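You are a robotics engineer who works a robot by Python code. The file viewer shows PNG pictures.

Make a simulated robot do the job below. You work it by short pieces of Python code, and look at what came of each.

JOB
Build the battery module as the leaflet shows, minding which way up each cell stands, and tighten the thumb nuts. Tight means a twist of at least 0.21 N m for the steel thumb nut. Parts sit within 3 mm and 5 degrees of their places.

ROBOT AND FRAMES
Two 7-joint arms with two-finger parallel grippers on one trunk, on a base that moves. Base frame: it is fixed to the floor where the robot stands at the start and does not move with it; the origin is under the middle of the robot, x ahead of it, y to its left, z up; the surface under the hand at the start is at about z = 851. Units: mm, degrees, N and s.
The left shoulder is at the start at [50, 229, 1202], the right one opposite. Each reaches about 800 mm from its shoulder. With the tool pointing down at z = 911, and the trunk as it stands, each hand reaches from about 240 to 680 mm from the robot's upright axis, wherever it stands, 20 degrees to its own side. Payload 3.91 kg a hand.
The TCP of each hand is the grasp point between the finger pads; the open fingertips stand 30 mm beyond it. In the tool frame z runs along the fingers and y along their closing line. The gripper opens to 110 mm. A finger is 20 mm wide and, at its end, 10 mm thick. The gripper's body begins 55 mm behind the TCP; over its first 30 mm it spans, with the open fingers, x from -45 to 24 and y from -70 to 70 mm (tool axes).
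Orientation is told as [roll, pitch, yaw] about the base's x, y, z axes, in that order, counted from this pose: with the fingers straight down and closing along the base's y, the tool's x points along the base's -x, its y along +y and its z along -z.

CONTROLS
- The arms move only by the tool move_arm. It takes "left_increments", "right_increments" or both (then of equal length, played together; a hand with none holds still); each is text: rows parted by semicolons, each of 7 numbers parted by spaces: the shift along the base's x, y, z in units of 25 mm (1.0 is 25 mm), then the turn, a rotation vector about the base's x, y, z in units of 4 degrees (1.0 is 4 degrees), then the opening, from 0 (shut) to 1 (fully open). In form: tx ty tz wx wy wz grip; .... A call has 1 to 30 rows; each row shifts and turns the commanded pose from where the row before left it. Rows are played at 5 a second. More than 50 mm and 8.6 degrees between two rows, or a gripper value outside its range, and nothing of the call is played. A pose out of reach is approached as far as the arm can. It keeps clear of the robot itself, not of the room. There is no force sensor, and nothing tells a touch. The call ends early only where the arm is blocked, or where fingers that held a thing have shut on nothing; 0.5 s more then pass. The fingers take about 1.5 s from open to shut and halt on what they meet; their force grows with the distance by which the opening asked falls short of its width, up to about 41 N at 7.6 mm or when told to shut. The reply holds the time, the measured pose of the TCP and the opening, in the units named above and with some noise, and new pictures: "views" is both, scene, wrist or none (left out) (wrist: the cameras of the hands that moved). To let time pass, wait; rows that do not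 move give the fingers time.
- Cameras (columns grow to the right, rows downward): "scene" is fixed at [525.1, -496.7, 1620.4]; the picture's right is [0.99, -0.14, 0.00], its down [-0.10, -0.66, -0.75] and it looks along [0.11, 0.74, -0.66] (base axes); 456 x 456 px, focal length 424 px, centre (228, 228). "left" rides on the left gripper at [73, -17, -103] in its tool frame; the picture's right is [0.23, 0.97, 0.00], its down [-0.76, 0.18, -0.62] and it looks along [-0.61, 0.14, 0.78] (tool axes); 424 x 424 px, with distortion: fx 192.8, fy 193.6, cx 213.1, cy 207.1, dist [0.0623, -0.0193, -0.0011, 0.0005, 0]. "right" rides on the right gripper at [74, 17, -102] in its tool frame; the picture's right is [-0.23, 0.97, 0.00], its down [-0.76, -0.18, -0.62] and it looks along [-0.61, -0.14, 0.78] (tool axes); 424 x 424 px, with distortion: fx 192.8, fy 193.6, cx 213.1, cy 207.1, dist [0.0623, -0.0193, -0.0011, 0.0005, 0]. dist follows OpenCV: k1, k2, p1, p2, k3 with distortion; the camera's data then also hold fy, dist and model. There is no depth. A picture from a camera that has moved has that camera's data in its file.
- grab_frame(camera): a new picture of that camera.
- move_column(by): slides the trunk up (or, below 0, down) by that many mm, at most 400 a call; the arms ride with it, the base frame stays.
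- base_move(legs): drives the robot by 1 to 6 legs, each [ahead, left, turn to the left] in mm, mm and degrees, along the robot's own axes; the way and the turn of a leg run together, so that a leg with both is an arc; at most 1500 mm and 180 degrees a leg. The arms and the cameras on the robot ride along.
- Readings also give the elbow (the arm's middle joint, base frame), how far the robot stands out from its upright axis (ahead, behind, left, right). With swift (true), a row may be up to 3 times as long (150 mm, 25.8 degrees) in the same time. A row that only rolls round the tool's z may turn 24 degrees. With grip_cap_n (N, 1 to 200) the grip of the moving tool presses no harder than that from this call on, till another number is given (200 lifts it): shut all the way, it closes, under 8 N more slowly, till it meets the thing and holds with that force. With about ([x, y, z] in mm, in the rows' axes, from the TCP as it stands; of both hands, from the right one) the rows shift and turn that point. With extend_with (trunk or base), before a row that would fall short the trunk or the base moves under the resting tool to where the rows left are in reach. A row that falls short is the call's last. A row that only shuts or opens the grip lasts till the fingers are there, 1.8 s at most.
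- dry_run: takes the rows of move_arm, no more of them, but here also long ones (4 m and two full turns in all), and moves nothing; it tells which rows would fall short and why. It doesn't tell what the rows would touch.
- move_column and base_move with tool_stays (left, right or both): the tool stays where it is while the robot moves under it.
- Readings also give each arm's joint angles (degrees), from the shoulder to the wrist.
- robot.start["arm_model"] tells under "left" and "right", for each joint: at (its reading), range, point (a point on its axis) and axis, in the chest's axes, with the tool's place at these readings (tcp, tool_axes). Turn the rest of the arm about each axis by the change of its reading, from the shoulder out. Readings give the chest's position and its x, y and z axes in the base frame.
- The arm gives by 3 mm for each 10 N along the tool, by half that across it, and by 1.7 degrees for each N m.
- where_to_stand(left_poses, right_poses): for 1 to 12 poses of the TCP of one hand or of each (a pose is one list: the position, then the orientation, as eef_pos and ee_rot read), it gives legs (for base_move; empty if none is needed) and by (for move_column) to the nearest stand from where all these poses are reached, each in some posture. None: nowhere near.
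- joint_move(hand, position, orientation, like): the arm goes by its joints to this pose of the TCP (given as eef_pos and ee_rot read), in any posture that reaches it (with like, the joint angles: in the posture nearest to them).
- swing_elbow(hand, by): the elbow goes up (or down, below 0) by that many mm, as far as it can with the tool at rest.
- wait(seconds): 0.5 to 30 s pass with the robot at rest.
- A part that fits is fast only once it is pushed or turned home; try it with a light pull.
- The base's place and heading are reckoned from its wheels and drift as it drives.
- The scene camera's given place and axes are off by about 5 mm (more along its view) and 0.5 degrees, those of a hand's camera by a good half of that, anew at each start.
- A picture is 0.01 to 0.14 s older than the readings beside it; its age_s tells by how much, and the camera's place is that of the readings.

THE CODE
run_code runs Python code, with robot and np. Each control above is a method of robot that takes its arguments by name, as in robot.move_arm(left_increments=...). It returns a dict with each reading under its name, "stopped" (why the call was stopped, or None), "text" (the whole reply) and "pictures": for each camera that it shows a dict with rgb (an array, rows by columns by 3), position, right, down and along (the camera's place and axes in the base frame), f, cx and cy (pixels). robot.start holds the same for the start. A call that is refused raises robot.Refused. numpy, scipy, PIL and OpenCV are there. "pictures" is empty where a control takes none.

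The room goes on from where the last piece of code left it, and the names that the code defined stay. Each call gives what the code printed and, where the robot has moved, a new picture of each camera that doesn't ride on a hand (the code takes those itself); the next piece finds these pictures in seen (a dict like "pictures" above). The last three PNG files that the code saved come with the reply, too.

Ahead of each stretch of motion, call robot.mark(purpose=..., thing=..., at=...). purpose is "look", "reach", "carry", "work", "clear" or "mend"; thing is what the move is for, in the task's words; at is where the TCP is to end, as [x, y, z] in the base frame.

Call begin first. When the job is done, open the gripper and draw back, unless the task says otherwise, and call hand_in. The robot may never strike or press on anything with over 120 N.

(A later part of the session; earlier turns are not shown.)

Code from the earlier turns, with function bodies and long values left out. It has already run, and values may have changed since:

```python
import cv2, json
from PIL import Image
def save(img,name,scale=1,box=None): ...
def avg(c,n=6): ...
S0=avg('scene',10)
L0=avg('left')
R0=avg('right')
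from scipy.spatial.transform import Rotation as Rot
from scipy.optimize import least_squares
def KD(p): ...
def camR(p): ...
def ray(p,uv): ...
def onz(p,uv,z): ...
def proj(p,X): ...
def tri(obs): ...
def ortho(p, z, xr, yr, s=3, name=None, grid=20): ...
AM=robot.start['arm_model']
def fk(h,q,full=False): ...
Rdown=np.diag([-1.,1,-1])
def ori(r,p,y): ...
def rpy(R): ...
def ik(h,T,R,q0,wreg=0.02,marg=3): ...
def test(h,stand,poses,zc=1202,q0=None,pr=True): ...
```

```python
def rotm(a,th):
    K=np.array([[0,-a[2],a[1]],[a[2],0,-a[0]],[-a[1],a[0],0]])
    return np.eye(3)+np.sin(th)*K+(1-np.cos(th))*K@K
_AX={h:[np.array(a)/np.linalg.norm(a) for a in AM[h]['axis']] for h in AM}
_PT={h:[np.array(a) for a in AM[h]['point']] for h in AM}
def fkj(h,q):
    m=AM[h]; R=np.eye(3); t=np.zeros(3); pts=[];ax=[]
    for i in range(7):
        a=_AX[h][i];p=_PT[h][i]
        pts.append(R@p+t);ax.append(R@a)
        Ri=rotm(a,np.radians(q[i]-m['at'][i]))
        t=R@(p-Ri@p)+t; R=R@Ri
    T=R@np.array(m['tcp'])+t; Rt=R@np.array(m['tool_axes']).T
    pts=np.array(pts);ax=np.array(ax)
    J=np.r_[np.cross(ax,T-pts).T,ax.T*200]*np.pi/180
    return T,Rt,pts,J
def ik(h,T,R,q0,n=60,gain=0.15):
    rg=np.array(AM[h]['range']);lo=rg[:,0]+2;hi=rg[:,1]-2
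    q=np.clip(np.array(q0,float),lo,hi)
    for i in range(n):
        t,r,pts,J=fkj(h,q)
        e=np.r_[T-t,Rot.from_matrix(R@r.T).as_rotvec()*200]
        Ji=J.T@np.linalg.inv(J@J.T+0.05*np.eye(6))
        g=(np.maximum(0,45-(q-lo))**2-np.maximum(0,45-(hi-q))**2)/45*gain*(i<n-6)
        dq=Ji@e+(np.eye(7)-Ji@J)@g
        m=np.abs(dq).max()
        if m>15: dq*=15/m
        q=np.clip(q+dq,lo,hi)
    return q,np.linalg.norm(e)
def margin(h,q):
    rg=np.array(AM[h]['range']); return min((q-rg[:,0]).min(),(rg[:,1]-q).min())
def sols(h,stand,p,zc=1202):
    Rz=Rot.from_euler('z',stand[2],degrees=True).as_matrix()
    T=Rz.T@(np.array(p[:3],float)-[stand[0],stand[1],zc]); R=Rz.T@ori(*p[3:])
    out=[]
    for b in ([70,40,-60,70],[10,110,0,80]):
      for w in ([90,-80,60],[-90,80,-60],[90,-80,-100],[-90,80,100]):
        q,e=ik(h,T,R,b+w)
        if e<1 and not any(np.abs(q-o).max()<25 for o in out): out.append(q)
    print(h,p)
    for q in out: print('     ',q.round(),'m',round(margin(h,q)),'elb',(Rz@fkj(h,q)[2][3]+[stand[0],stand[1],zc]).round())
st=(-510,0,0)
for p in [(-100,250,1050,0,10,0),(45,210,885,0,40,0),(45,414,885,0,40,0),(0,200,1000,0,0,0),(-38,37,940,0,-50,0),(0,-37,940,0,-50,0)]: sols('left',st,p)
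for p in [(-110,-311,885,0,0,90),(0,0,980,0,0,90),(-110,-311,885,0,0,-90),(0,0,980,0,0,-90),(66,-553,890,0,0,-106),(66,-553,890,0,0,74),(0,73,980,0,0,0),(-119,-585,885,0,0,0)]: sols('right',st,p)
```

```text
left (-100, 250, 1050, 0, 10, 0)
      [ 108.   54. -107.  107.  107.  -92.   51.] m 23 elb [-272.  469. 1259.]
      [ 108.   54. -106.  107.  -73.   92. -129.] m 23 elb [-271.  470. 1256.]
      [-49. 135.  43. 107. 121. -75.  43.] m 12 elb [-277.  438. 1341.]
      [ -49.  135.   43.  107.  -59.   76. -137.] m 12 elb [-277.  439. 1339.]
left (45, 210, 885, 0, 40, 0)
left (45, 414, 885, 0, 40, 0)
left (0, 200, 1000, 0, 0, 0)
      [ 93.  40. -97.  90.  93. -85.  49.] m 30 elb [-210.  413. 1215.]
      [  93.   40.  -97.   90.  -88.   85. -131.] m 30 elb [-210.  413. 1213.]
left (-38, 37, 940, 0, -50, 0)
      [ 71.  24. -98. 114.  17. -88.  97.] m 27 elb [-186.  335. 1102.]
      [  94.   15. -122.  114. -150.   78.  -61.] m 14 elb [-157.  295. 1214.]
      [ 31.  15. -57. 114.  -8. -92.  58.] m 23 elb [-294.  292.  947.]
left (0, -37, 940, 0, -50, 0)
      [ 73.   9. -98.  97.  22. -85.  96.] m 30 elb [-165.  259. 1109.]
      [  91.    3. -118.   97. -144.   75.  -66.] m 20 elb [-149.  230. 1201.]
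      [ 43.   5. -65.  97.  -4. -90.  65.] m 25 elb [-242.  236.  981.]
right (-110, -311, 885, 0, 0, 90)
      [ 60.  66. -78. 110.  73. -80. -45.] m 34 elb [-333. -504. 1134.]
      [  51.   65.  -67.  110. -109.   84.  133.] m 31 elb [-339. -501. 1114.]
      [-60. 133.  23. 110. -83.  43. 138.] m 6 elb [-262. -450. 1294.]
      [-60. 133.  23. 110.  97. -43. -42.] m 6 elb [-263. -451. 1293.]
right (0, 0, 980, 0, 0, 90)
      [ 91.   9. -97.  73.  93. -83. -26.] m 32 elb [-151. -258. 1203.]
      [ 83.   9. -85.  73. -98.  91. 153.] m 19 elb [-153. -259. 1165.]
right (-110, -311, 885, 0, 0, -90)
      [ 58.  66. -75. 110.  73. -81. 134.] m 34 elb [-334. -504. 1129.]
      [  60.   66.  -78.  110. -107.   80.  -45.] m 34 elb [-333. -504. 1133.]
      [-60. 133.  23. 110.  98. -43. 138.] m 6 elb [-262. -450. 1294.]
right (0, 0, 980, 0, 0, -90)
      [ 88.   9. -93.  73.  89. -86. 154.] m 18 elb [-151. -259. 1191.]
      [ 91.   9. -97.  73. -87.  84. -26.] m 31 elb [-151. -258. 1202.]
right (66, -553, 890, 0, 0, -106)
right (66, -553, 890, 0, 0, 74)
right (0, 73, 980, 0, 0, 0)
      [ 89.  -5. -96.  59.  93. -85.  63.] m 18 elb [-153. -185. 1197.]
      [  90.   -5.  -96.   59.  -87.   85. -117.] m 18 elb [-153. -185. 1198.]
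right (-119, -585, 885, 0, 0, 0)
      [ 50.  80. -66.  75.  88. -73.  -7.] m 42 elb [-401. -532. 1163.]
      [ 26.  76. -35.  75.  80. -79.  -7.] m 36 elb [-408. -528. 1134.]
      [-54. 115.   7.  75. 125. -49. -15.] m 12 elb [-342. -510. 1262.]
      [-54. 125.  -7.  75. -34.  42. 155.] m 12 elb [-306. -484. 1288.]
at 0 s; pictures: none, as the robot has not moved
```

```python
st=(-530,-70,20)
for p in [(-60,250,1000,0,-45,0),(-25,210,883,0,-45,0),(-25,414,883,0,-45,0),(-37,37,940,0,45,180),(0,-37,940,0,45,180),(0,-37,1060,0,45,180)]: sols('left',st,p)
for p in [(-230,-520,1020,0,0,0),(-110,-311,883,0,0,90),(0,0,980,0,0,90),(66,-553,890,0,0,-106),(66,-553,890,0,0,74),(0,73,980,0,0,0),(0,-73,980,0,0,0),(-119,-585,885,0,0,0)]: sols('right',st,p)
```

```text
left (-60, 250, 1000, 0, -45, 0)
      [ 67.  46. -74. 110.  43. -61.  48.] m 34 elb [-433.  432. 1117.]
      [  76.   47.  -85.  110. -136.   57. -126.] m 28 elb [-429.  438. 1148.]
      [ -64.  145.   43.  110. -138.   33.  -92.] m 2 elb [-391.  401. 1304.]
left (-25, 210, 883, 0, -45, 0)
      [ 58.  34. -80.  94.  27. -52.  54.] m 50 elb [-399.  386. 1061.]
      [  69.   34.  -95.   94. -151.   47. -115.] m 13 elb [-380.  395. 1104.]
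left (-25, 414, 883, 0, -45, 0)
      [ 55.  46. -69.  75.  61. -35.  10.] m 69 elb [-453.  426. 1079.]
      [  83.   46. -115.   75. -110.   17. -151.] m 21 elb [-420.  436. 1166.]
      [  31.   16.   -3.   75. -147.   64.  157.] m 15 elb [-431.  300.  956.]
left (-37, 37, 940, 0, 45, 180)
      [  83.   10. -106.   98. -147.   65.   88.] m 17 elb [-287.  301. 1159.]
      [  71.   12.  -92.   98.   27.  -71. -104.] m 35 elb [-305.  305. 1099.]
left (0, -37, 940, 0, 45, 180)
      [  84.   -5. -107.   81. -142.   63.   87.] m 18 elb [-259.  222. 1163.]
      [  71.   -3.  -93.   82.   29.  -70. -105.] m 20 elb [-274.  228. 1103.]
left (0, -37, 1060, 0, 45, 180)
      [  92.   -3.  -93.   87. -132.   73.   77.] m 20 elb [-260.  236. 1211.]
      [  89.   -3.  -90.   87.   46.  -75. -105.] m 20 elb [-260.  236. 1196.]
right (-230, -520, 1020, 0, 0, 0)
      [ 71. 138. -83. 127.  98. -77.   9.] m 9 elb [-522. -546. 1275.]
      [  80.  138.  -85.  127.  -85.   84. -170.] m 2 elb [-527. -551. 1242.]
right (-110, -311, 883, 0, 0, 90)
      [ 46.  86. -71. 123.  73. -71. -30.] m 21 elb [-267. -545. 1177.]
      [  44.   86.  -69.  123. -107.   71.  150.] m 21 elb [-267. -545. 1176.]
      [  -7.   75.  -12.  123. -113.   83.  145.] m 21 elb [-294. -545. 1115.]
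      [ 21.  84. -45. 123.  72. -73. -31.] m 21 elb [-272. -547. 1165.]
right (0, 0, 980, 0, 0, 90)
      [ 90.  27. -97.  82.  91. -84. -15.] m 31 elb [ -94. -284. 1202.]
      [ 86.  27. -90.  82. -93.  88. 165.] m 7 elb [ -95. -285. 1183.]
right (66, -553, 890, 0, 0, -106)
      [ 53.  75. -64.  53.  88. -77. 102.] m 38 elb [-224. -515. 1149.]
      [ 54.  75. -65.  53. -91.  77. -77.] m 38 elb [-224. -515. 1150.]
      [  34.   69.  -29.   53. -108.   85.  -79.] m 30 elb [-230. -508. 1112.]
right (66, -553, 890, 0, 0, 74)
      [ 54.  75. -66.  53.  89. -76. -77.] m 39 elb [-224. -515. 1151.]
      [ 54.  75. -64.  53. -91.  77. 103.] m 38 elb [-224. -515. 1150.]
      [ 38.  71. -37.  53.  76. -83. -78.] m 32 elb [-229. -511. 1122.]
      [  34.   69.  -28.   53. -108.   85.  101.] m 30 elb [-230. -508. 1111.]
right (0, 73, 980, 0, 0, 0)
      [ 90.  13. -96.  67.  92. -84.  74.] m 31 elb [-100. -209. 1199.]
      [  90.   13.  -96.   67.  -87.   84. -106.] m 31 elb [-100. -209. 1200.]
right (0, -73, 980, 0, 0, 0)
      [ 90.  39. -96.  93.  90. -84.  73.] m 31 elb [-106. -353. 1200.]
      [  90.   39.  -96.   93.  -90.   84. -107.] m 31 elb [-106. -353. 1200.]
right (-119, -585, 885, 0, 0, 0)
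      [ 41. 109. -83.  94. 105. -50.   0.] m 38 elb [-351. -567. 1266.]
      [-22. 121. -52.  94. -25.  27. 151.] m 21 elb [-249. -503. 1333.]
at 0 s; pictures: none, as the robot has not moved
```

```python
robot.mark(purpose="reach",thing="stand in front of the cell holder and the cells",at=[71,830,1187])
r=robot.base_move(legs=[[34,294,0],[0,0,32]])
print(r['text'])
LAST=r
L1=avg('left');R1=avg('right')
save(L1['rgb'],'l.png',2);save(R1['rgb'],'r.png',2)
```

```text
t: 4.8
left_eef_pos: [80.8, 827.6, 1187.2]
left_ee_rot: [0.0, -0.1, 30.9]
left_opening: 109.9
left_joint angles: [20.8, 111.2, -1.8, 111.5, 116.2, -100.3, 19.7]
left_elbow: [-203.0, 754.5, 1312.8]
right_eef_pos: [370.8, 541.5, 1175.0]
right_ee_rot: [0.1, 0.1, 30.8]
right_opening: 110.1
right_joint angles: [103.8, 5.4, -77.0, 83.3, -77.6, 105.5, -98.9]
right_elbow: [458.1, 266.1, 1281.6]
trunk travel left (down, up): [-422.0, 81.0]
robot x, y, heading: [36.9, 292.4, 30.9]
stands out: [459.0, 295.0, 586.0, 300.0]
chest position: [36.3, 293.7, 1201.9]
chest axes: [[0.8585, 0.5127, -0.0001], [-0.5127, 0.8585, 0.0002], [0.0002, -0.0001, 1.0]]
at 5 s; pictures: scene, l.png, r.png
```

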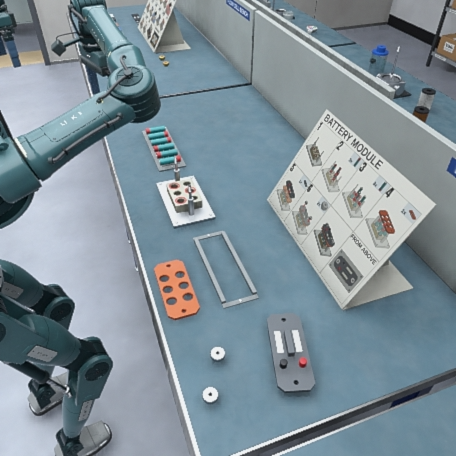

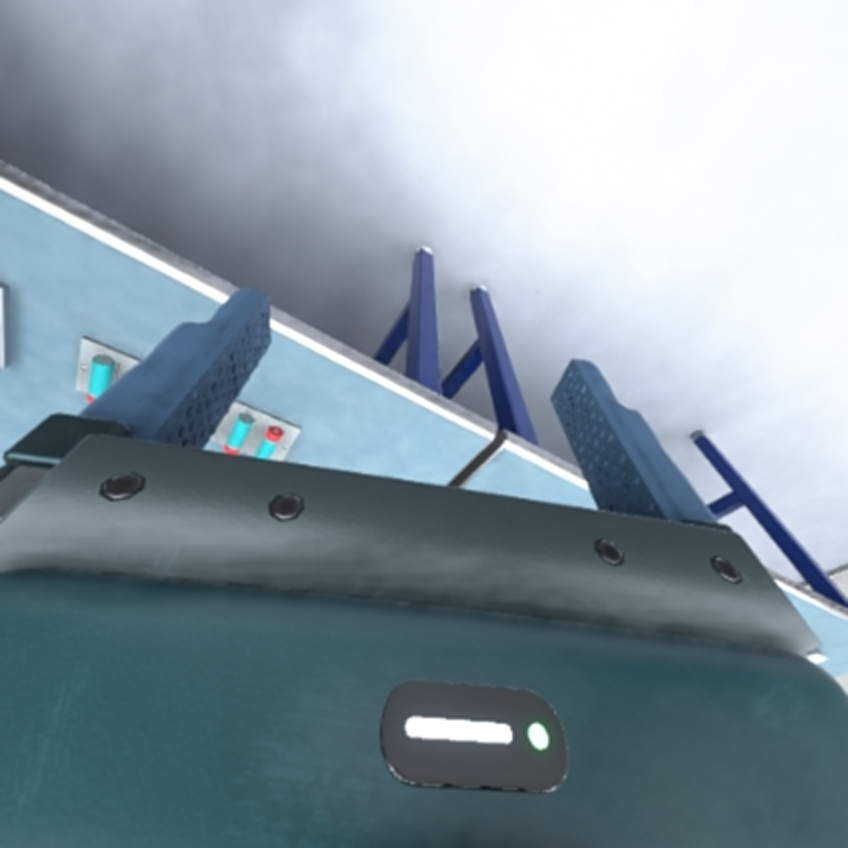

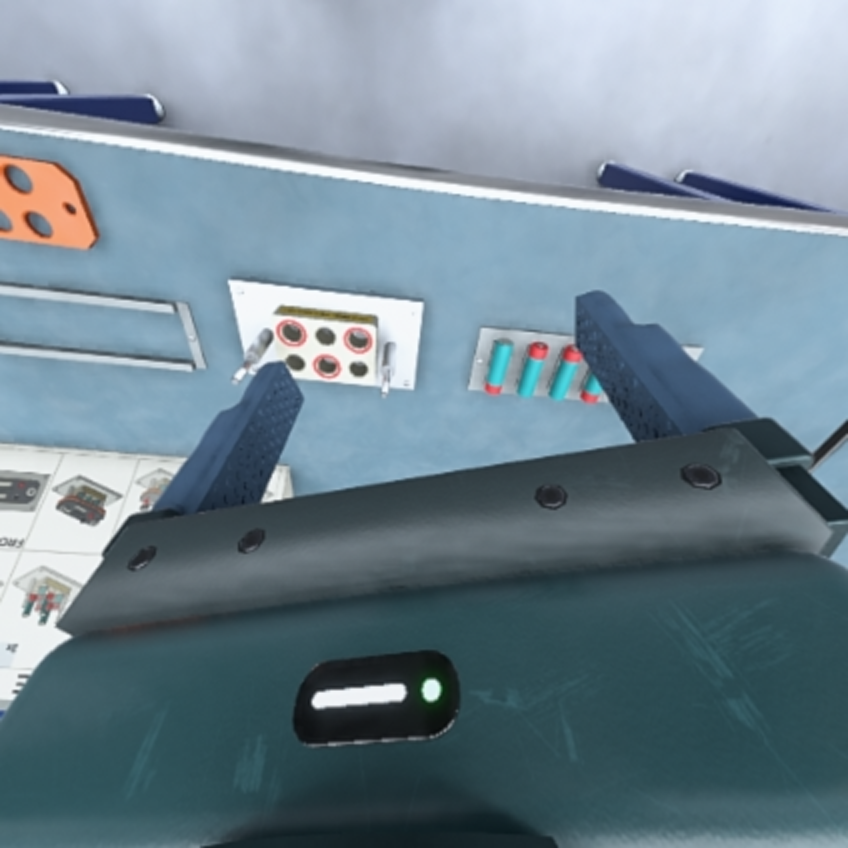

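```python
rs=[robot.grab_frame(camera='right') for i in range(6)]
print(rs[0]['text'])
for r in rs: print(r.get('t'),r.get('right_eef_pos'),r.get('right_ee_rot'),r.get('chest position'),r['pictures']['right']['position'],r['pictures']['right']['along']*100)
O=np.array([540.,477,0]);YAW=11.9
RT=Rot.from_euler('z',YAW,degrees=True).as_matrix()
def toT(p): return (np.array(p,float)-O)@RT
def toB(p): return np.array(p,float)@RT.T+O
def picT(p):
    q=dict(p); q['position']=toT(p['position'])
    for k in('right','down','along'): q[k]=np.array(p[k])@RT
    return q
ortho(picT(R1),865,(-100,140),(-130,460),2.8,'o1.png',20)
ortho(picT(L0),865,(-100,140),(-130,460),2.8,'o2.png',20)
save(np.ascontiguousarray(R1['rgb'][215:360,0:110][::-1,::-1]),'r.png',8)
```

```text
taken
None None None None [ 298.3  519.4 1275.4] [ 59.57  19.05 -78.03]
None None None None [ 298.3  519.4 1275.4] [ 59.57  19.05 -78.03]
None None None None [ 298.3  519.4 1275.4] [ 59.57  19.05 -78.03]
None None None None [ 298.3  519.4 1275.4] [ 59.57  19.05 -78.03]
None None None None [ 298.3  519.4 1275.4] [ 59.57  19.05 -78.03]
None None None None [ 298.3  519.4 1275.4] [ 59.57  19.05 -78.03]
at 5 s; pictures: o1.png, o2.png, r.png
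```

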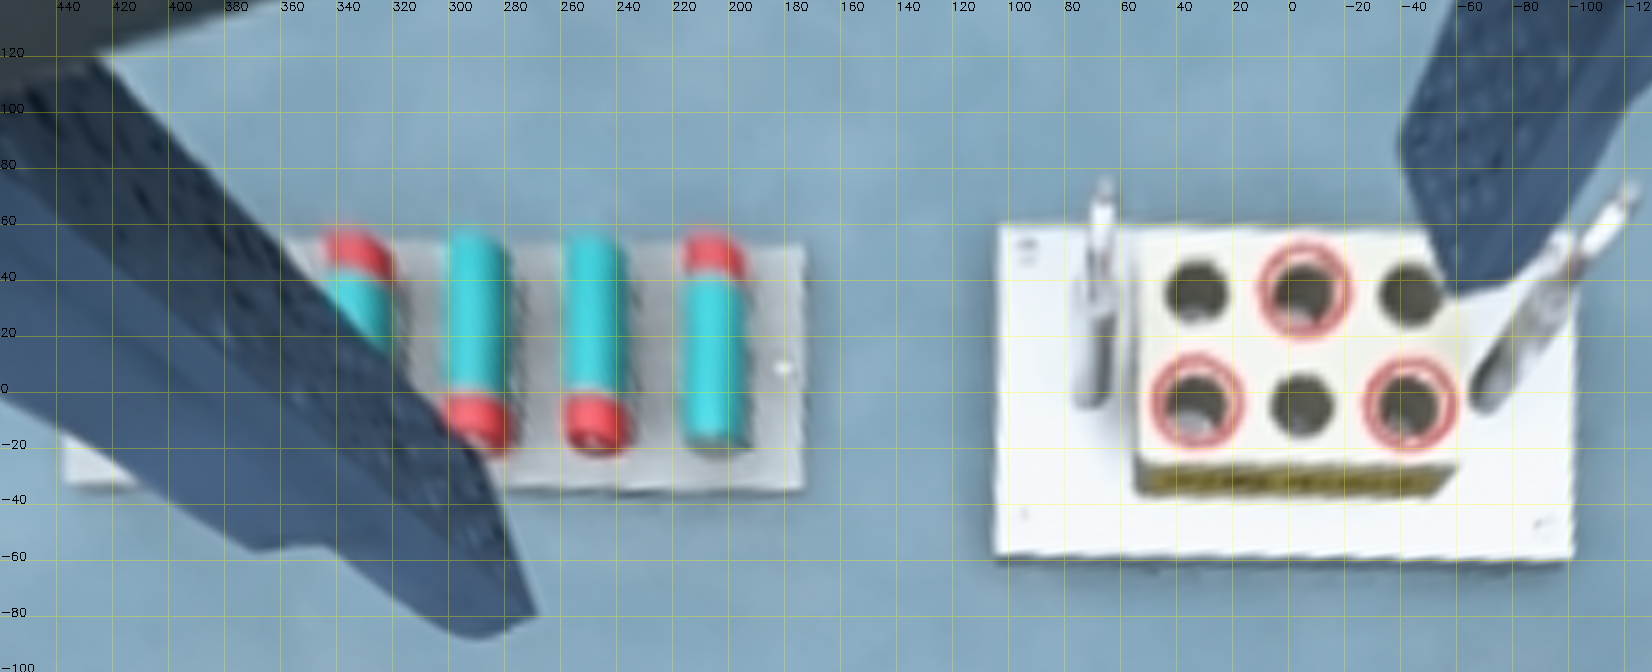

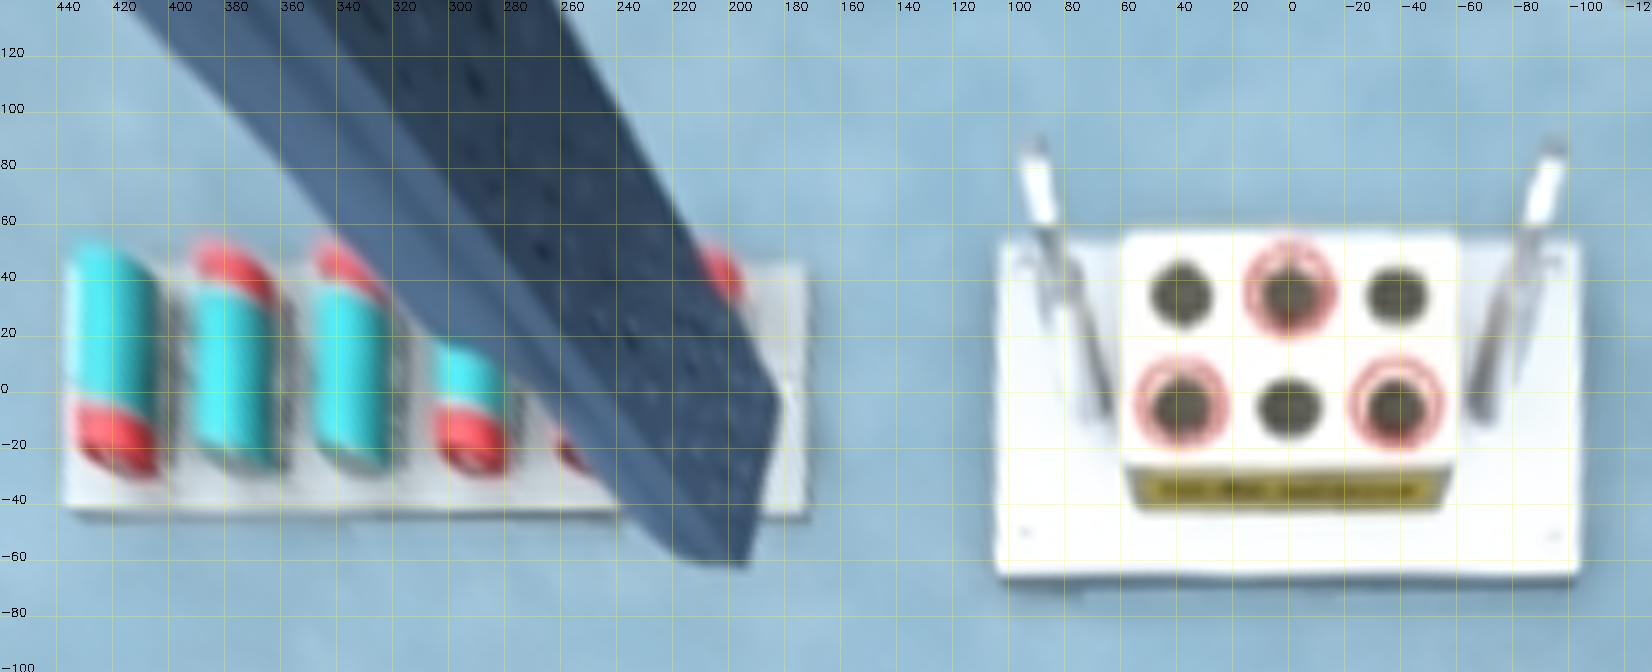

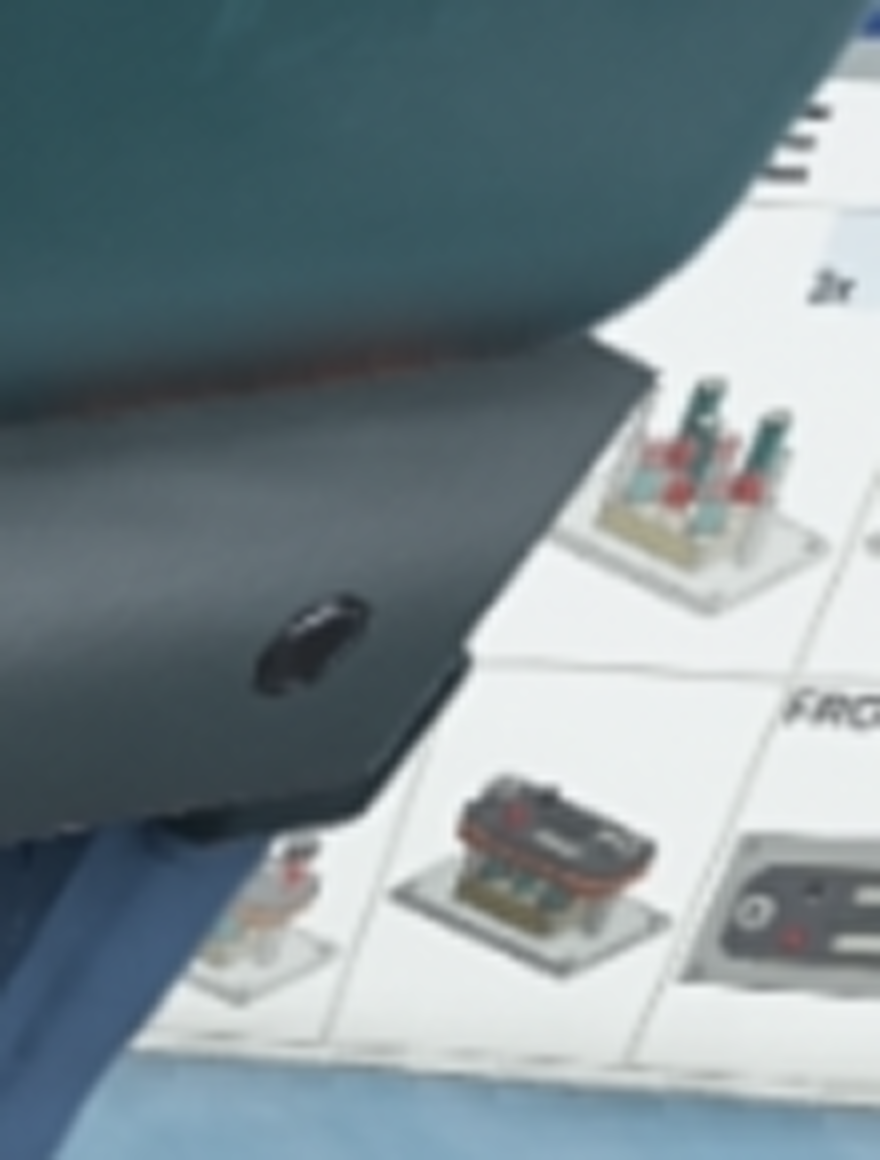

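```python
from scipy.spatial.transform import Slerp
from scipy.interpolate import PchipInterpolator
def meas(h,r=None):
    r=r or LAST
    return toT(r[h+'_eef_pos']),RT.T@ori(*r[h+'_ee_rot'])
CMD={h:meas(h) for h in('left','right')}
GR={'left':1.0,'right':1.0}
def rows_from(h,seq,start=None):
    p0,R0_=start or CMD[h]; out=[]
    for p,R,g in seq:
        d=RT@(np.array(p)-p0)/25; w=RT@np.degrees(Rot.from_matrix(R@R0_.T).as_rotvec())/4
        out.append(' '.join('%.5f'%v for v in np.r_[d,w,np.clip(g,0,1)])); p0,R0_=np.array(p,float),R
    return '; '.join(out)
def ease(n,a=0.3):
    t=np.arange(1,n+1)/n; v=1/(1-a)
    return np.where(t<a,v*t*t/(2*a),np.where(t>1-a,1-v*(1-t)**2/(2*a),v*(t-a/2)))
def line(h,p,R=None,g=None,n=None,start=None,g0=None,a=0.3):
    p0,R0_=start or CMD[h]; R=R0_ if R is None else R
    g0=GR[h] if g0 is None else g0; g=g0 if g is None else g
    w=Rot.from_matrix(R@R0_.T).as_rotvec(); p=np.array(p,float)
    if n is None: n=int(max(2,np.ceil(np.linalg.norm(p-p0)/30),np.ceil(np.degrees(np.linalg.norm(w))/5.9)))
    return [(p0+(p-p0)*s,Rot.from_rotvec(w*s).as_matrix()@R0_,g0+(g-g0)*s) for s in ease(n,a)]
def report(h):
    p,R=meas(h)
    print(h,'t',LAST['t'],'pos',p,'rpy',rpy(R),'open',LAST[h+'_opening'],'err',p-CMD[h][0],np.degrees(Rot.from_matrix(R@CMD[h][1].T).as_rotvec()),'\n  q',LAST[h+'_joint angles'],'chest',LAST['chest position'],'stopped',LAST['stopped'])
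def play(left=None,right=None,**kw):
    global LAST
    a={}
    if left: a['left_increments']=rows_from('left',left)
    if right: a['right_increments']=rows_from('right',right)
    LAST=robot.move_arm(**a,**kw)
    for h,s in(('left',left),('right',right)):
        if s:
            CMD[h]=(np.array(s[-1][0],float),s[-1][1]);GR[h]=s[-1][2];report(h)
    if LAST['stopped']: print(LAST['text'])
    return LAST
def dry(left=None,right=None,**kw):
    a={}
    if left: a['left_increments']=rows_from('left',left)
    if right: a['right_increments']=rows_from('right',right)
    print(robot.dry_run(**a,**kw)['text'])
print(CMD)
sr=line('right',(-108,-311,990),ori(0,0,-91),n=20)
dry(right=sr)
sl=line('left',(-75,250,985),ori(0,-45,0),g=0.4,n=20)
dry(left=sl,right=sr)
```

```text
{'left': (array([-377.04,  437.75, 1187.2 ]), array([[-0.95, -0.33,  0.  ],
       [-0.33,  0.95,  0.  ],
       [-0.  , -0.  , -1.  ]])), 'right': (array([-152.26,   98.  , 1175.  ]), array([[-0.95, -0.32, -0.  ],
       [-0.32,  0.95,  0.  ],
       [ 0.  ,  0.  , -1.  ]]))}
every row is in reach
every row is in reach
at 5 s; pictures: scene
```

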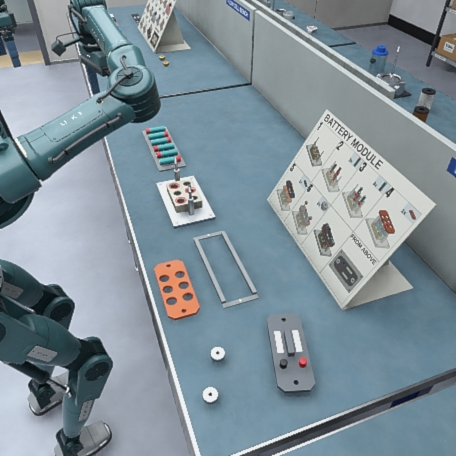

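```python
Rpick=ori(0,-45,0)
def rollz(R,a): return R@Rot.from_euler('z',a,degrees=True).as_matrix()
Rplace=rollz(Rpick,180)
for sg in (1,-1):
    s=[((-75,250,985),Rpick,.4),((-25,250,883),Rpick,.4),((-25,250,960),Rpick,.4),((-30,150,1030),rollz(Rpick,90*sg),.4),((-37,37,1030),Rplace,.4),((-37,37,935),Rplace,.4),((0,-37,935),Rplace,.4),((0,-37,1030),Rplace,.4),((-30,150,1030),rollz(Rpick,90*sg),.4),((-25,419,883),Rpick,.4)]
    print(sg); dry(left=s)
s=[((-108,-311,990),ori(0,0,-91),1),((-108,-311,883),ori(0,0,-91),1),((0,0,1020),ori(0,0,-90),1),((0,0,950),ori(0,0,-90),1),((66,-553,950),ori(0,0,-106),1),((66,-553,890),ori(0,0,-106),1),((0,0,1020),ori(0,0,90),1),((0,0,960),ori(0,0,90),1)]
dry(right=s)
```

```text
1
left hand would fall short: row 2, 3, 4, 5, 6, 7, 8, 9, 10 (row 2: joint 1, 2 at its end (1 is at the shoulder); short by 85.0 mm and 0.0 degrees; another posture of the arm reaches the last pose; with extend_with the robot looks for a place from which the rows are in reach)
-1
left hand would fall short: row 2, 3, 4, 5, 6, 7, 8, 9, 10 (row 2: joint 1, 2 at its end (1 is at the shoulder); short by 85.0 mm and 0.0 degrees; another posture of the arm reaches the last pose; with extend_with the robot looks for a place from which the rows are in reach)
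every row is in reach
at 5 s; pictures: scene
```

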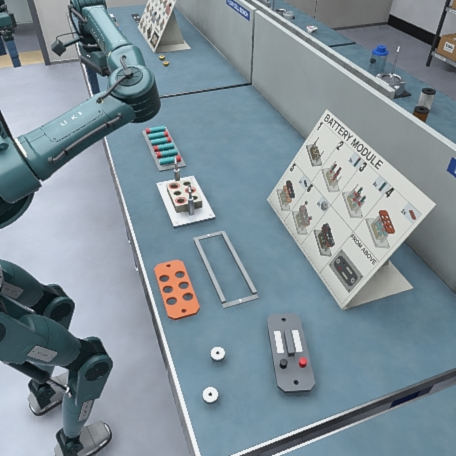

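```python
def chest():
    return toT(LAST['chest position']),RT.T@np.array(LAST['chest axes']).T
def ikT(h,p,R,q0):
    c,Rc=chest(); return ik(h,Rc.T@(np.array(p,float)-c),Rc.T@R,q0)
def fkT(h,q):
    c,Rc=chest(); T,R,pts,J=fkj(h,q); return Rc@T+c,Rc@R,pts@Rc.T+c
q1,e=ikT('left',(-70,250,975),Rpick,[67,46,-74,110,43,-61,48]);print(q1,e)
q0=np.array(LAST['left_joint angles'])
for s in np.linspace(0,1,7):
    T,R,pts=fkT('left',q0+(q1-q0)*s);print(T,rpy(R),pts[3])
def mark(purpose,thing,p): robot.mark(purpose=purpose,thing=thing,at=[round(float(v),1) for v in toB(p)])
mark('reach','spacer plate: wait above it, out of the left arm\'s way',sr[-1][0])
play(right=sr)
R2=picT(avg('right'));save(R2['rgb'],'r.png',2)
```

```text
[ 63.46  49.28 -74.89 111.42  39.44 -58.52  49.93] 3.898653149110662e-11
[-377.38  438.33 1186.17] [-0.01 -0.11 18.97] [-671.36  424.06 1313.29]
[-348.88  467.01 1124.47] [-1.74 -6.06 25.11] [-664.39  443.46 1258.56]
[-305.04  471.88 1065.06] [ -3.17 -11.66  27.71] [-641.3   456.39 1207.54]
[-247.73  451.68 1016.45] [ -4.11 -18.01  26.67] [-604.08  462.13 1164.48]
[-182.93  406.66  984.73] [ -4.41 -25.74  22.02] [-556.    460.07 1132.69]
[-119.97  338.29  971.91] [ -3.53 -34.95  13.5 ] [-501.19  449.85 1114.24]
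[-70.06 249.96 975.01] [  0. -45.  -0.] [-444.18  431.32 1109.8 ]
right t 9.1 pos [-107.69 -308.32  989.8 ] rpy [ -0.2   0.  -90.9] open 110.1 err [ 0.31  2.68 -0.2 ] [0.  0.2 0.1] 
  q [94.0, 87.2, -98.7, 127.8, -92.5, 86.2, -29.5] chest [36.2, 292.8, 1200.5] stopped None
at 9 s; pictures: scene, r.png
```

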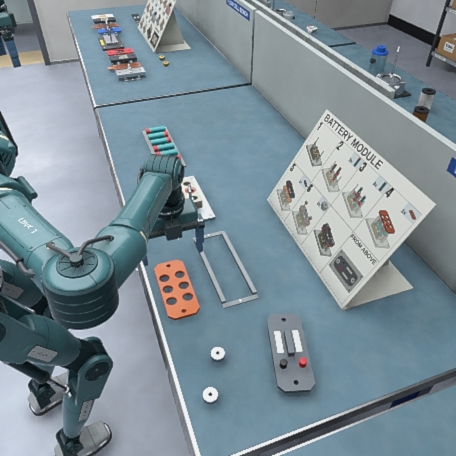

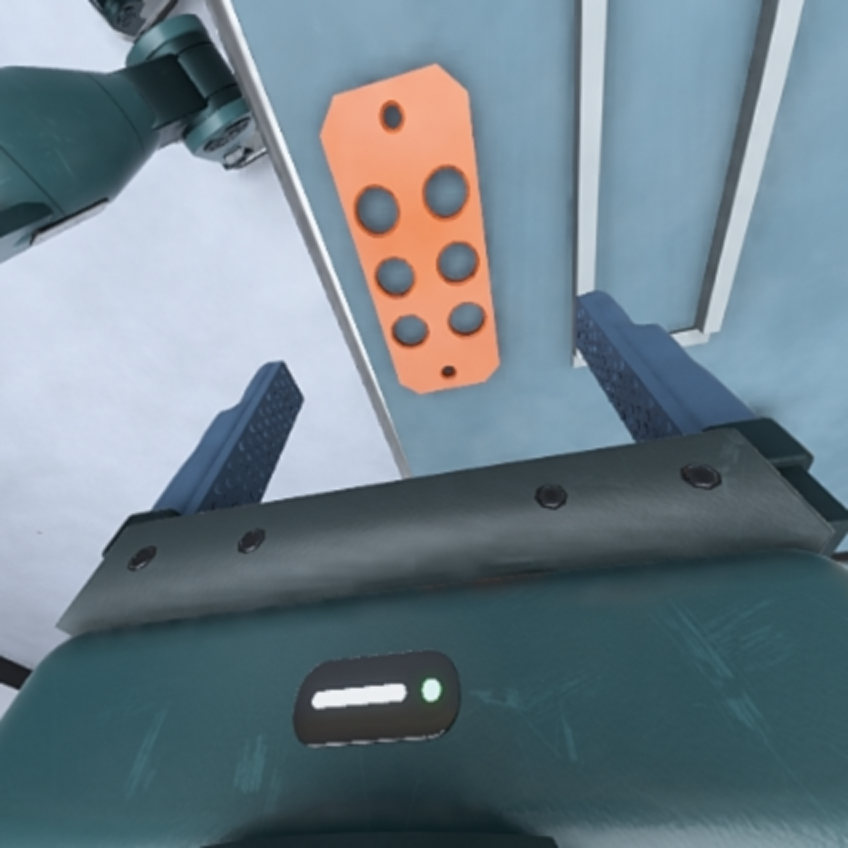

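```python
MOUNT={'left':[],'right':[]}
def addmount(h,pic,r=None):
    p,R=meas(h,r); MOUNT[h].append((R.T@(pic['position']-p),R.T@camR(pic)))
addmount('left',picT(L0),robot.start);addmount('right',picT(R0),robot.start);addmount('right',R2)
addmount('left',picT(avg('left',1)))
p=np.array([-70,250,975.])
mark('reach','first cell (red end up)',(-25,250,883))
LAST=robot.joint_move(hand='left',position=list(toB(p)),orientation=list(rpy(RT@Rpick)),like=[63,49,-75,111,39,-58,50])
CMD['left']=(p,Rpick);report('left')
L2=picT(avg('left'));addmount('left',L2);addmount('right',picT(avg('right',1)))
for h in MOUNT:
    for t,R in MOUNT[h]: print(h,t,Rot.from_matrix(R).as_rotvec(degrees=True))
save(np.ascontiguousarray(L2['rgb'][::-1,::-1]),'l.png',2.5)
```

```text
left t 11.8 pos [-69.91 250.7  975.7 ] rpy [  0.1 -45.    0.2] open 109.9 err [0.09 0.7  0.7 ] [0.07 0.   0.27] 
  q [61.4, 48.9, -72.2, 111.7, 39.0, -59.8, 48.9] chest [36.1, 292.9, 1200.5] stopped None
left [  73.85  -15.47 -102.53] [-32.45 -25.72  73.86]
left [  74.42  -17.35 -102.33] [-32.55 -25.87  73.79]
left [  74.25  -17.94 -104.4 ] [-32.54 -25.82  73.68]
right [  75.01   18.39 -101.5 ] [-27.57 -34.48  98.68]
right [  74.29   17.35 -100.96] [-27.23 -34.48  98.69]
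right [  74.2    17.22 -101.02] [-27.26 -34.4   98.78]
at 12 s; pictures: scene, l.png
```

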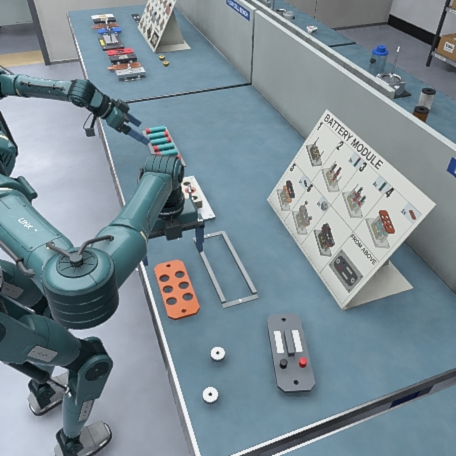

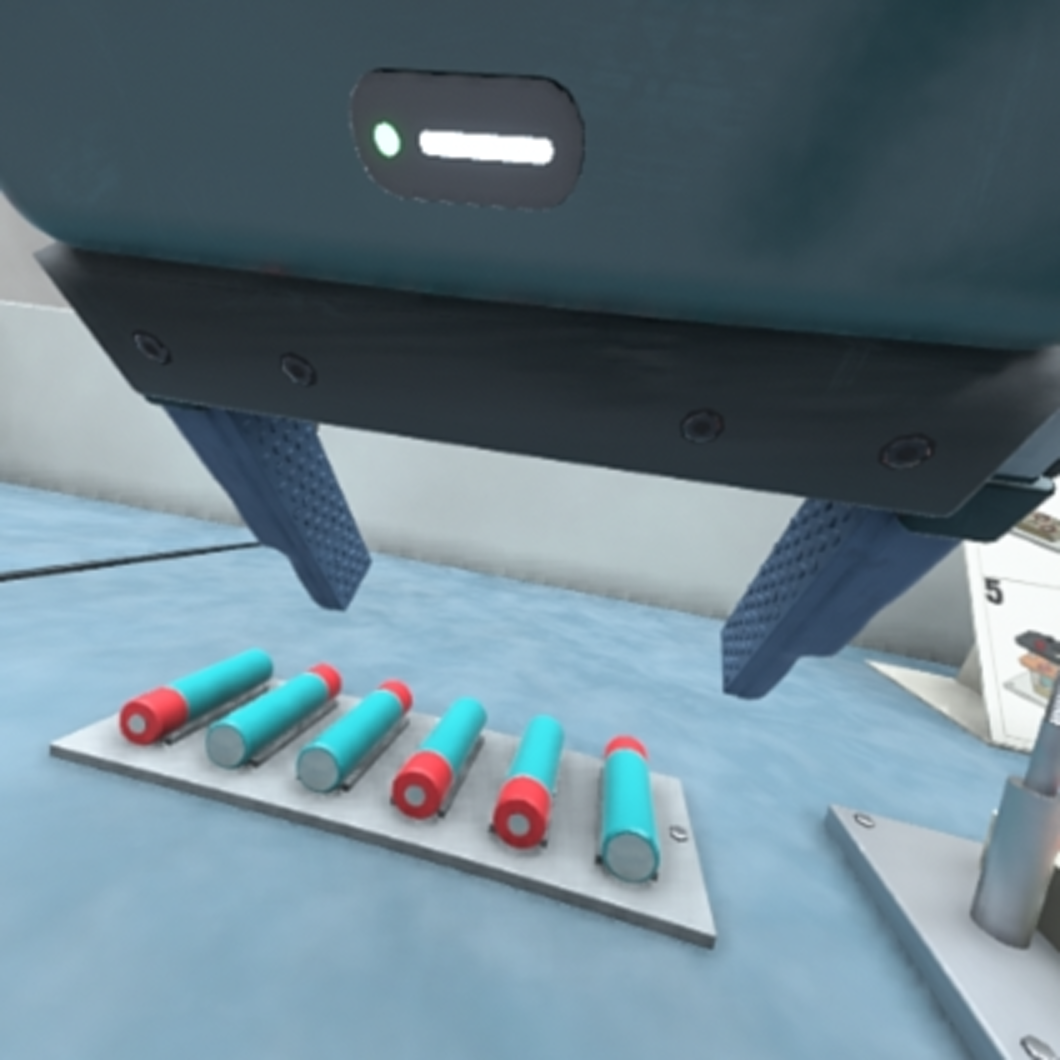

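```python
def zoom(p,box,s,name=None,pts=None,curves=None,step=10,gamma=1):
    x0,y0,x1,y1=box
    M=np.float32([[s,0,-x0*s],[0,s,-y0*s]])
    src=p['rgb']
    if gamma!=1: src=(255*(src/255.)**gamma).astype(np.uint8)
    im=cv2.warpAffine(src,M,(int((x1-x0)*s),int((y1-y0)*s)),flags=cv2.INTER_CUBIC)
    for x in range(int(np.ceil(x0/step))*step,int(x1),step):
        cv2.line(im,(int((x-x0)*s),0),(int((x-x0)*s),6),(255,255,0),1);cv2.putText(im,str(x),(int((x-x0)*s)-10,17),0,.35,(255,255,0),1)
    for y in range(int(np.ceil(y0/step))*step,int(y1),step):
        cv2.line(im,(0,int((y-y0)*s)),(6,int((y-y0)*s)),(255,255,0),1);cv2.putText(im,str(y),(8,int((y-y0)*s)+4),0,.35,(255,255,0),1)
    if pts is not None:
        for u,v in pts: cv2.circle(im,(int(round((u-x0)*s)),int(round((v-y0)*s))),2,(255,0,255),-1)
    for c in (curves or []):
        cv2.polylines(im,[np.int32(np.round((np.array(c)-[x0,y0])*s))],False,(255,255,0),1,cv2.LINE_AA)
    if name: Image.fromarray(im).save(name)
    return im
zoom(L2,(130,35,410,175),6,'a.png')
a=zoom(L2,(30,135,150,235),7,gamma=.7);b=zoom(L2,(265,170,385,270),7,gamma=.7)
Image.fromarray(np.hstack([a,b])).save('b.png')
```

```text
at 12 s; pictures: a.png, b.png
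```

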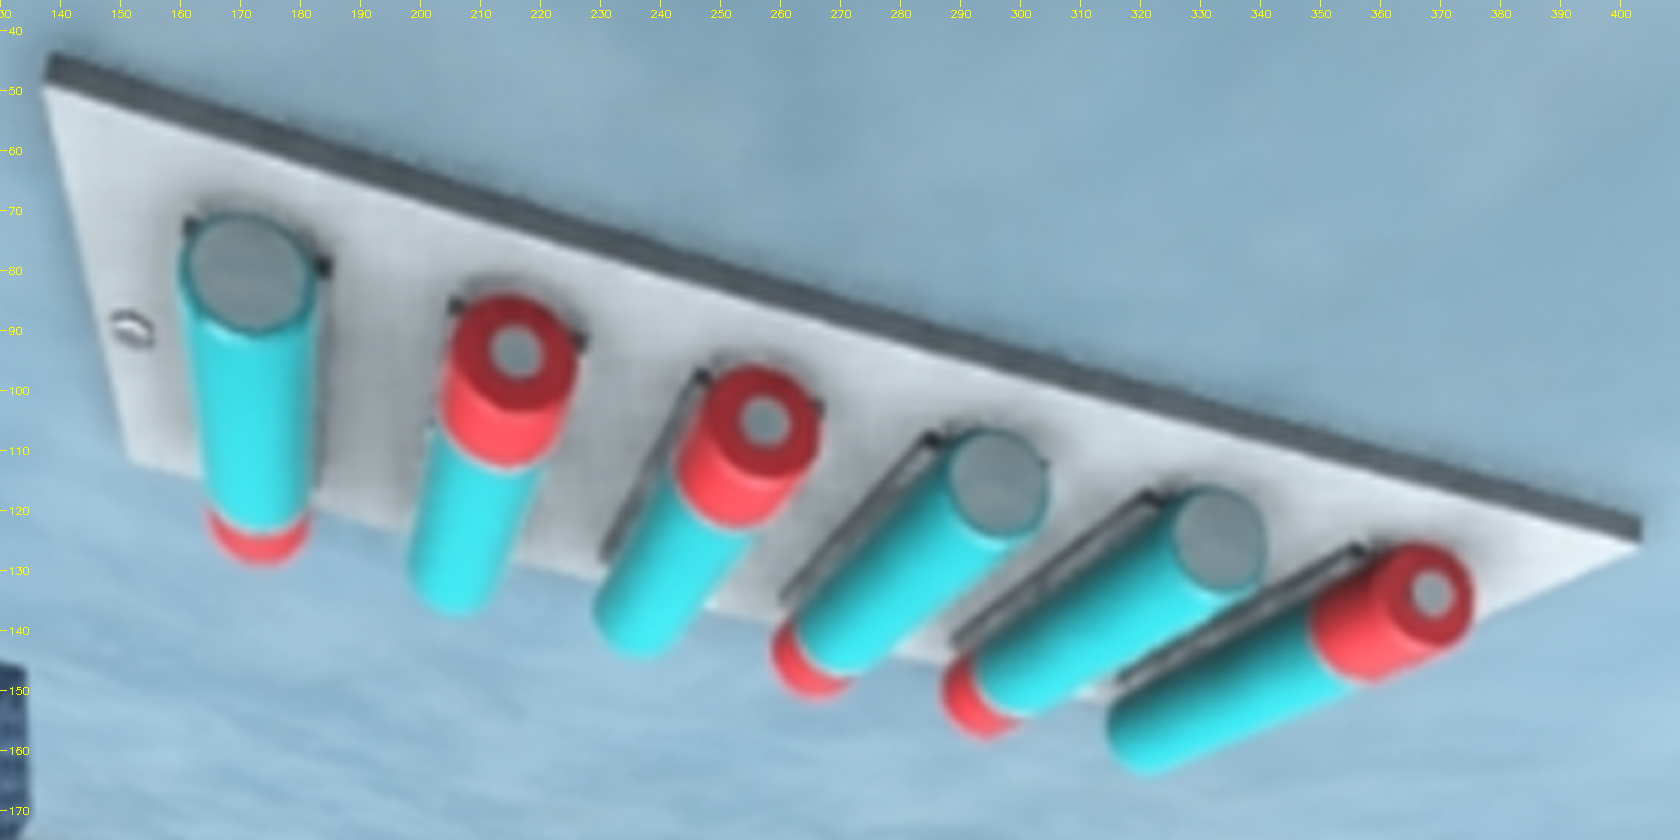

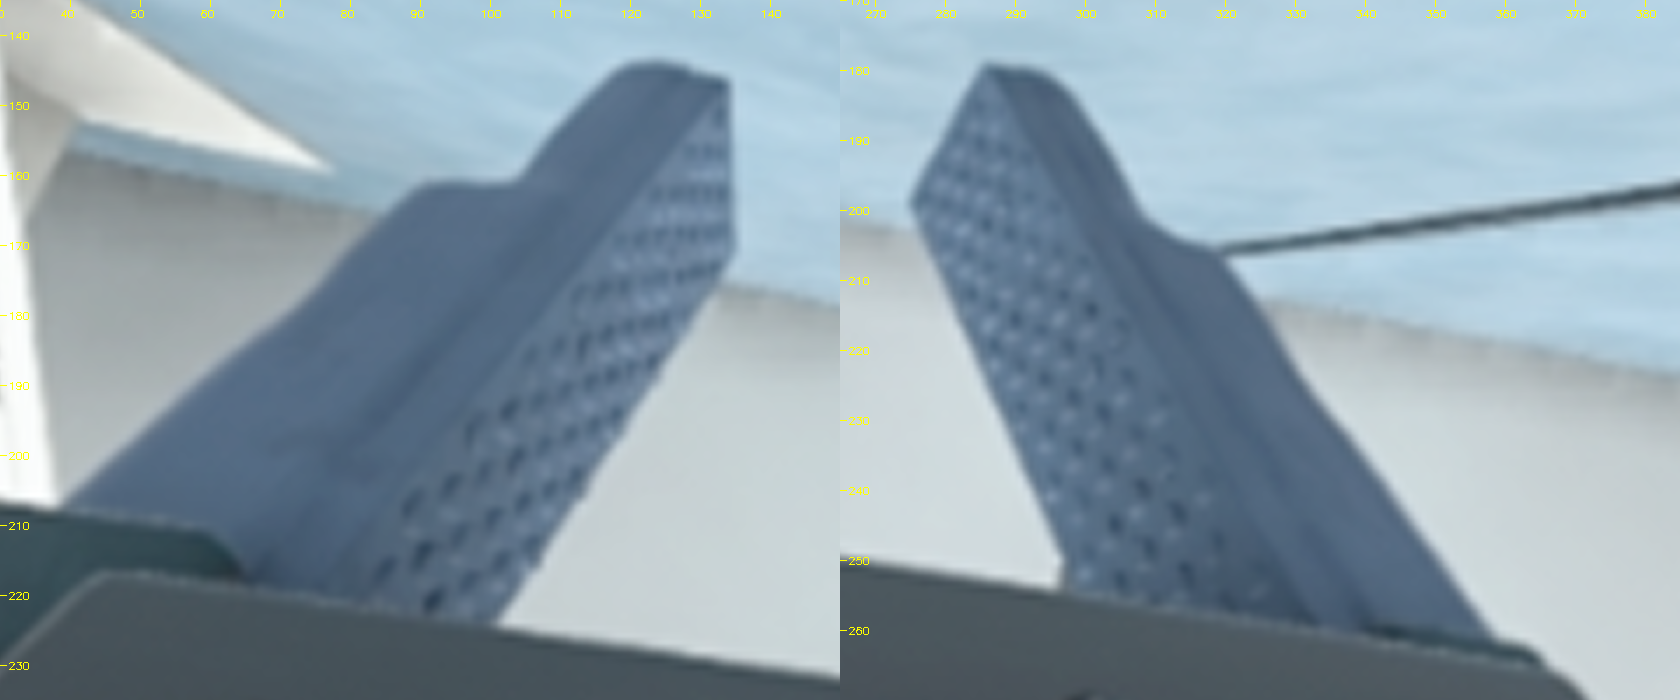

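```python
def mountmean(h):
    return np.mean([m[0] for m in MOUNT[h]],0),Rot.from_matrix([m[1] for m in MOUNT[h]]).mean().as_matrix()
def toolcam(h,pic,t=None,R=None):
    t0,R0_=mountmean(h); t=t0 if t is None else t; R=R0_ if R is None else R
    q=dict(pic);q['position']=np.array(t,float);q['right'],q['down'],q['along']=R.T;return q
def onplane(p,uv,ax,val):
    d=ray(p,uv); t=(val-p['position'][ax])/d[:,ax]; return p['position']+d*t[:,None]
tc=toolcam('left',L2,[73.3,-17,-103])
print('finger -y',onplane(tc,[(134,146.2),(135.2,170.3),(100.7,224),(83,215)],1,-55))
print('finger +y',onplane(tc,[(285.7,179),(274.8,198.8),(296.6,249.5),(333,259)],1,55))
print('side -y',onplane(tc,[(134,146.2),(122,143.7),(118,145.5),(104.5,160.7),(89.5,161.4),(71.5,180),(38.6,206.4)],0,10))
print('side +y',onplane(tc,[(285.7,179),(295,180.5),(308.3,201.4),(320,206.5),(332,225.5),(358.5,260.7)],0,10))
ends=[(171.5,81),(215.8,93.8),(257,105.4),(296.2,115.6),(333.1,124.9),(367.2,134)]
for z in (864,866.5,869): print(z,onz(L2,ends,z))
print('tray bottom',onz(L2,[(138.3,43.5),(403.5,121.3)],851))
for z in (855,856,857): print('tray top',onz(L2,[(137,49.2),(403.5,125.7),(151.5,111.7)],z))
```

```text
finger -y [[ 16.02 -55.    17.61]
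 [ -1.73 -55.    18.59]
 [ -2.73 -55.   -34.01]
 [ 12.73 -55.   -44.79]]
finger +y [[ 11.2   55.    27.98]
 [ -8.28  55.    28.24]
 [ -8.22  55.   -24.84]
 [ 11.51  55.   -45.88]]
side -y [[ 10.   -59.    30.3 ]
 [ 10.   -66.76  29.95]
 [ 10.   -67.92  25.95]
 [ 10.   -67.09   3.11]
 [ 10.   -73.18  -0.93]
 [ 10.   -72.05 -20.63]
 [ 10.   -72.99 -41.25]]
side +y [[ 10.    56.39  30.51]
 [ 10.    64.51  31.24]
 [ 10.    64.4    3.67]
 [ 10.    71.33   0.06]
 [ 10.    70.27 -18.36]
 [ 10.    71.32 -42.83]]
864 [[-17.38 200.14 864.  ]
 [-17.19 243.39 864.  ]
 [-16.69 286.79 864.  ]
 [-16.67 330.36 864.  ]
 [-16.58 373.32 864.  ]
 [-15.45 415.79 864.  ]]
866.5 [[-20.74 200.74 866.5 ]
 [-20.56 243.17 866.5 ]
 [-20.06 285.76 866.5 ]
 [-20.04 328.51 866.5 ]
 [-19.95 370.67 866.5 ]
 [-18.85 412.33 866.5 ]]
869 [[-24.1  201.34 869.  ]
 [-23.92 242.96 869.  ]
 [-23.43 284.73 869.  ]
 [-23.41 326.67 869.  ]
 [-23.33 368.01 869.  ]
 [-22.24 408.88 869.  ]]
tray bottom [[-31.99 170.69 851.  ]
 [-29.69 442.11 851.  ]]
tray top [[-30.49 170.05 855.  ]
 [-28.71 443.69 855.  ]
 [ 60.72 168.6  855.  ]]
tray top [[-31.66 170.48 856.  ]
 [-29.89 442.2  856.  ]
 [ 58.91 169.05 856.  ]]
tray top [[-32.82 170.92 857.  ]
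 [-31.07 440.71 857.  ]
 [ 57.1  169.5  857.  ]]
at 12 s; pictures: none, as the robot has not moved
```

```python
def f(x):
    c=toolcam('left',L2,x[:3]); w=x[3]
    return np.r_[(proj(c,[(w,-55,30),(-w,-55,30),(w,55,30),(-w,55,30)])-[(134,146.2),(135.2,170.3),(285.7,179),(274.8,198.8)]).ravel()]
s=least_squares(f,[73,-17,-103,10]);print(s.x,s.fun)
TG={'left':np.array([73.4,-17,-103.]),'right':np.array([74.3,17.3,-101.6])}
TT={'left':s.x[:3].copy()}
a=zoom(R2,(50,170,170,270),7,gamma=.7);b=zoom(R2,(275,135,395,235),7,gamma=.7)
Image.fromarray(np.hstack([a,b])).save('b.png')
S1=avg('scene',8)
zoom(S1,(60,80,190,180),9,'a.png');
```

```text
[ 69.7  -14.97 -97.47   9.25] [ 0.2  -0.06 -0.27  0.31 -0.13 -0.    0.19 -0.27]
at 12 s; pictures: b.png, a.png
```

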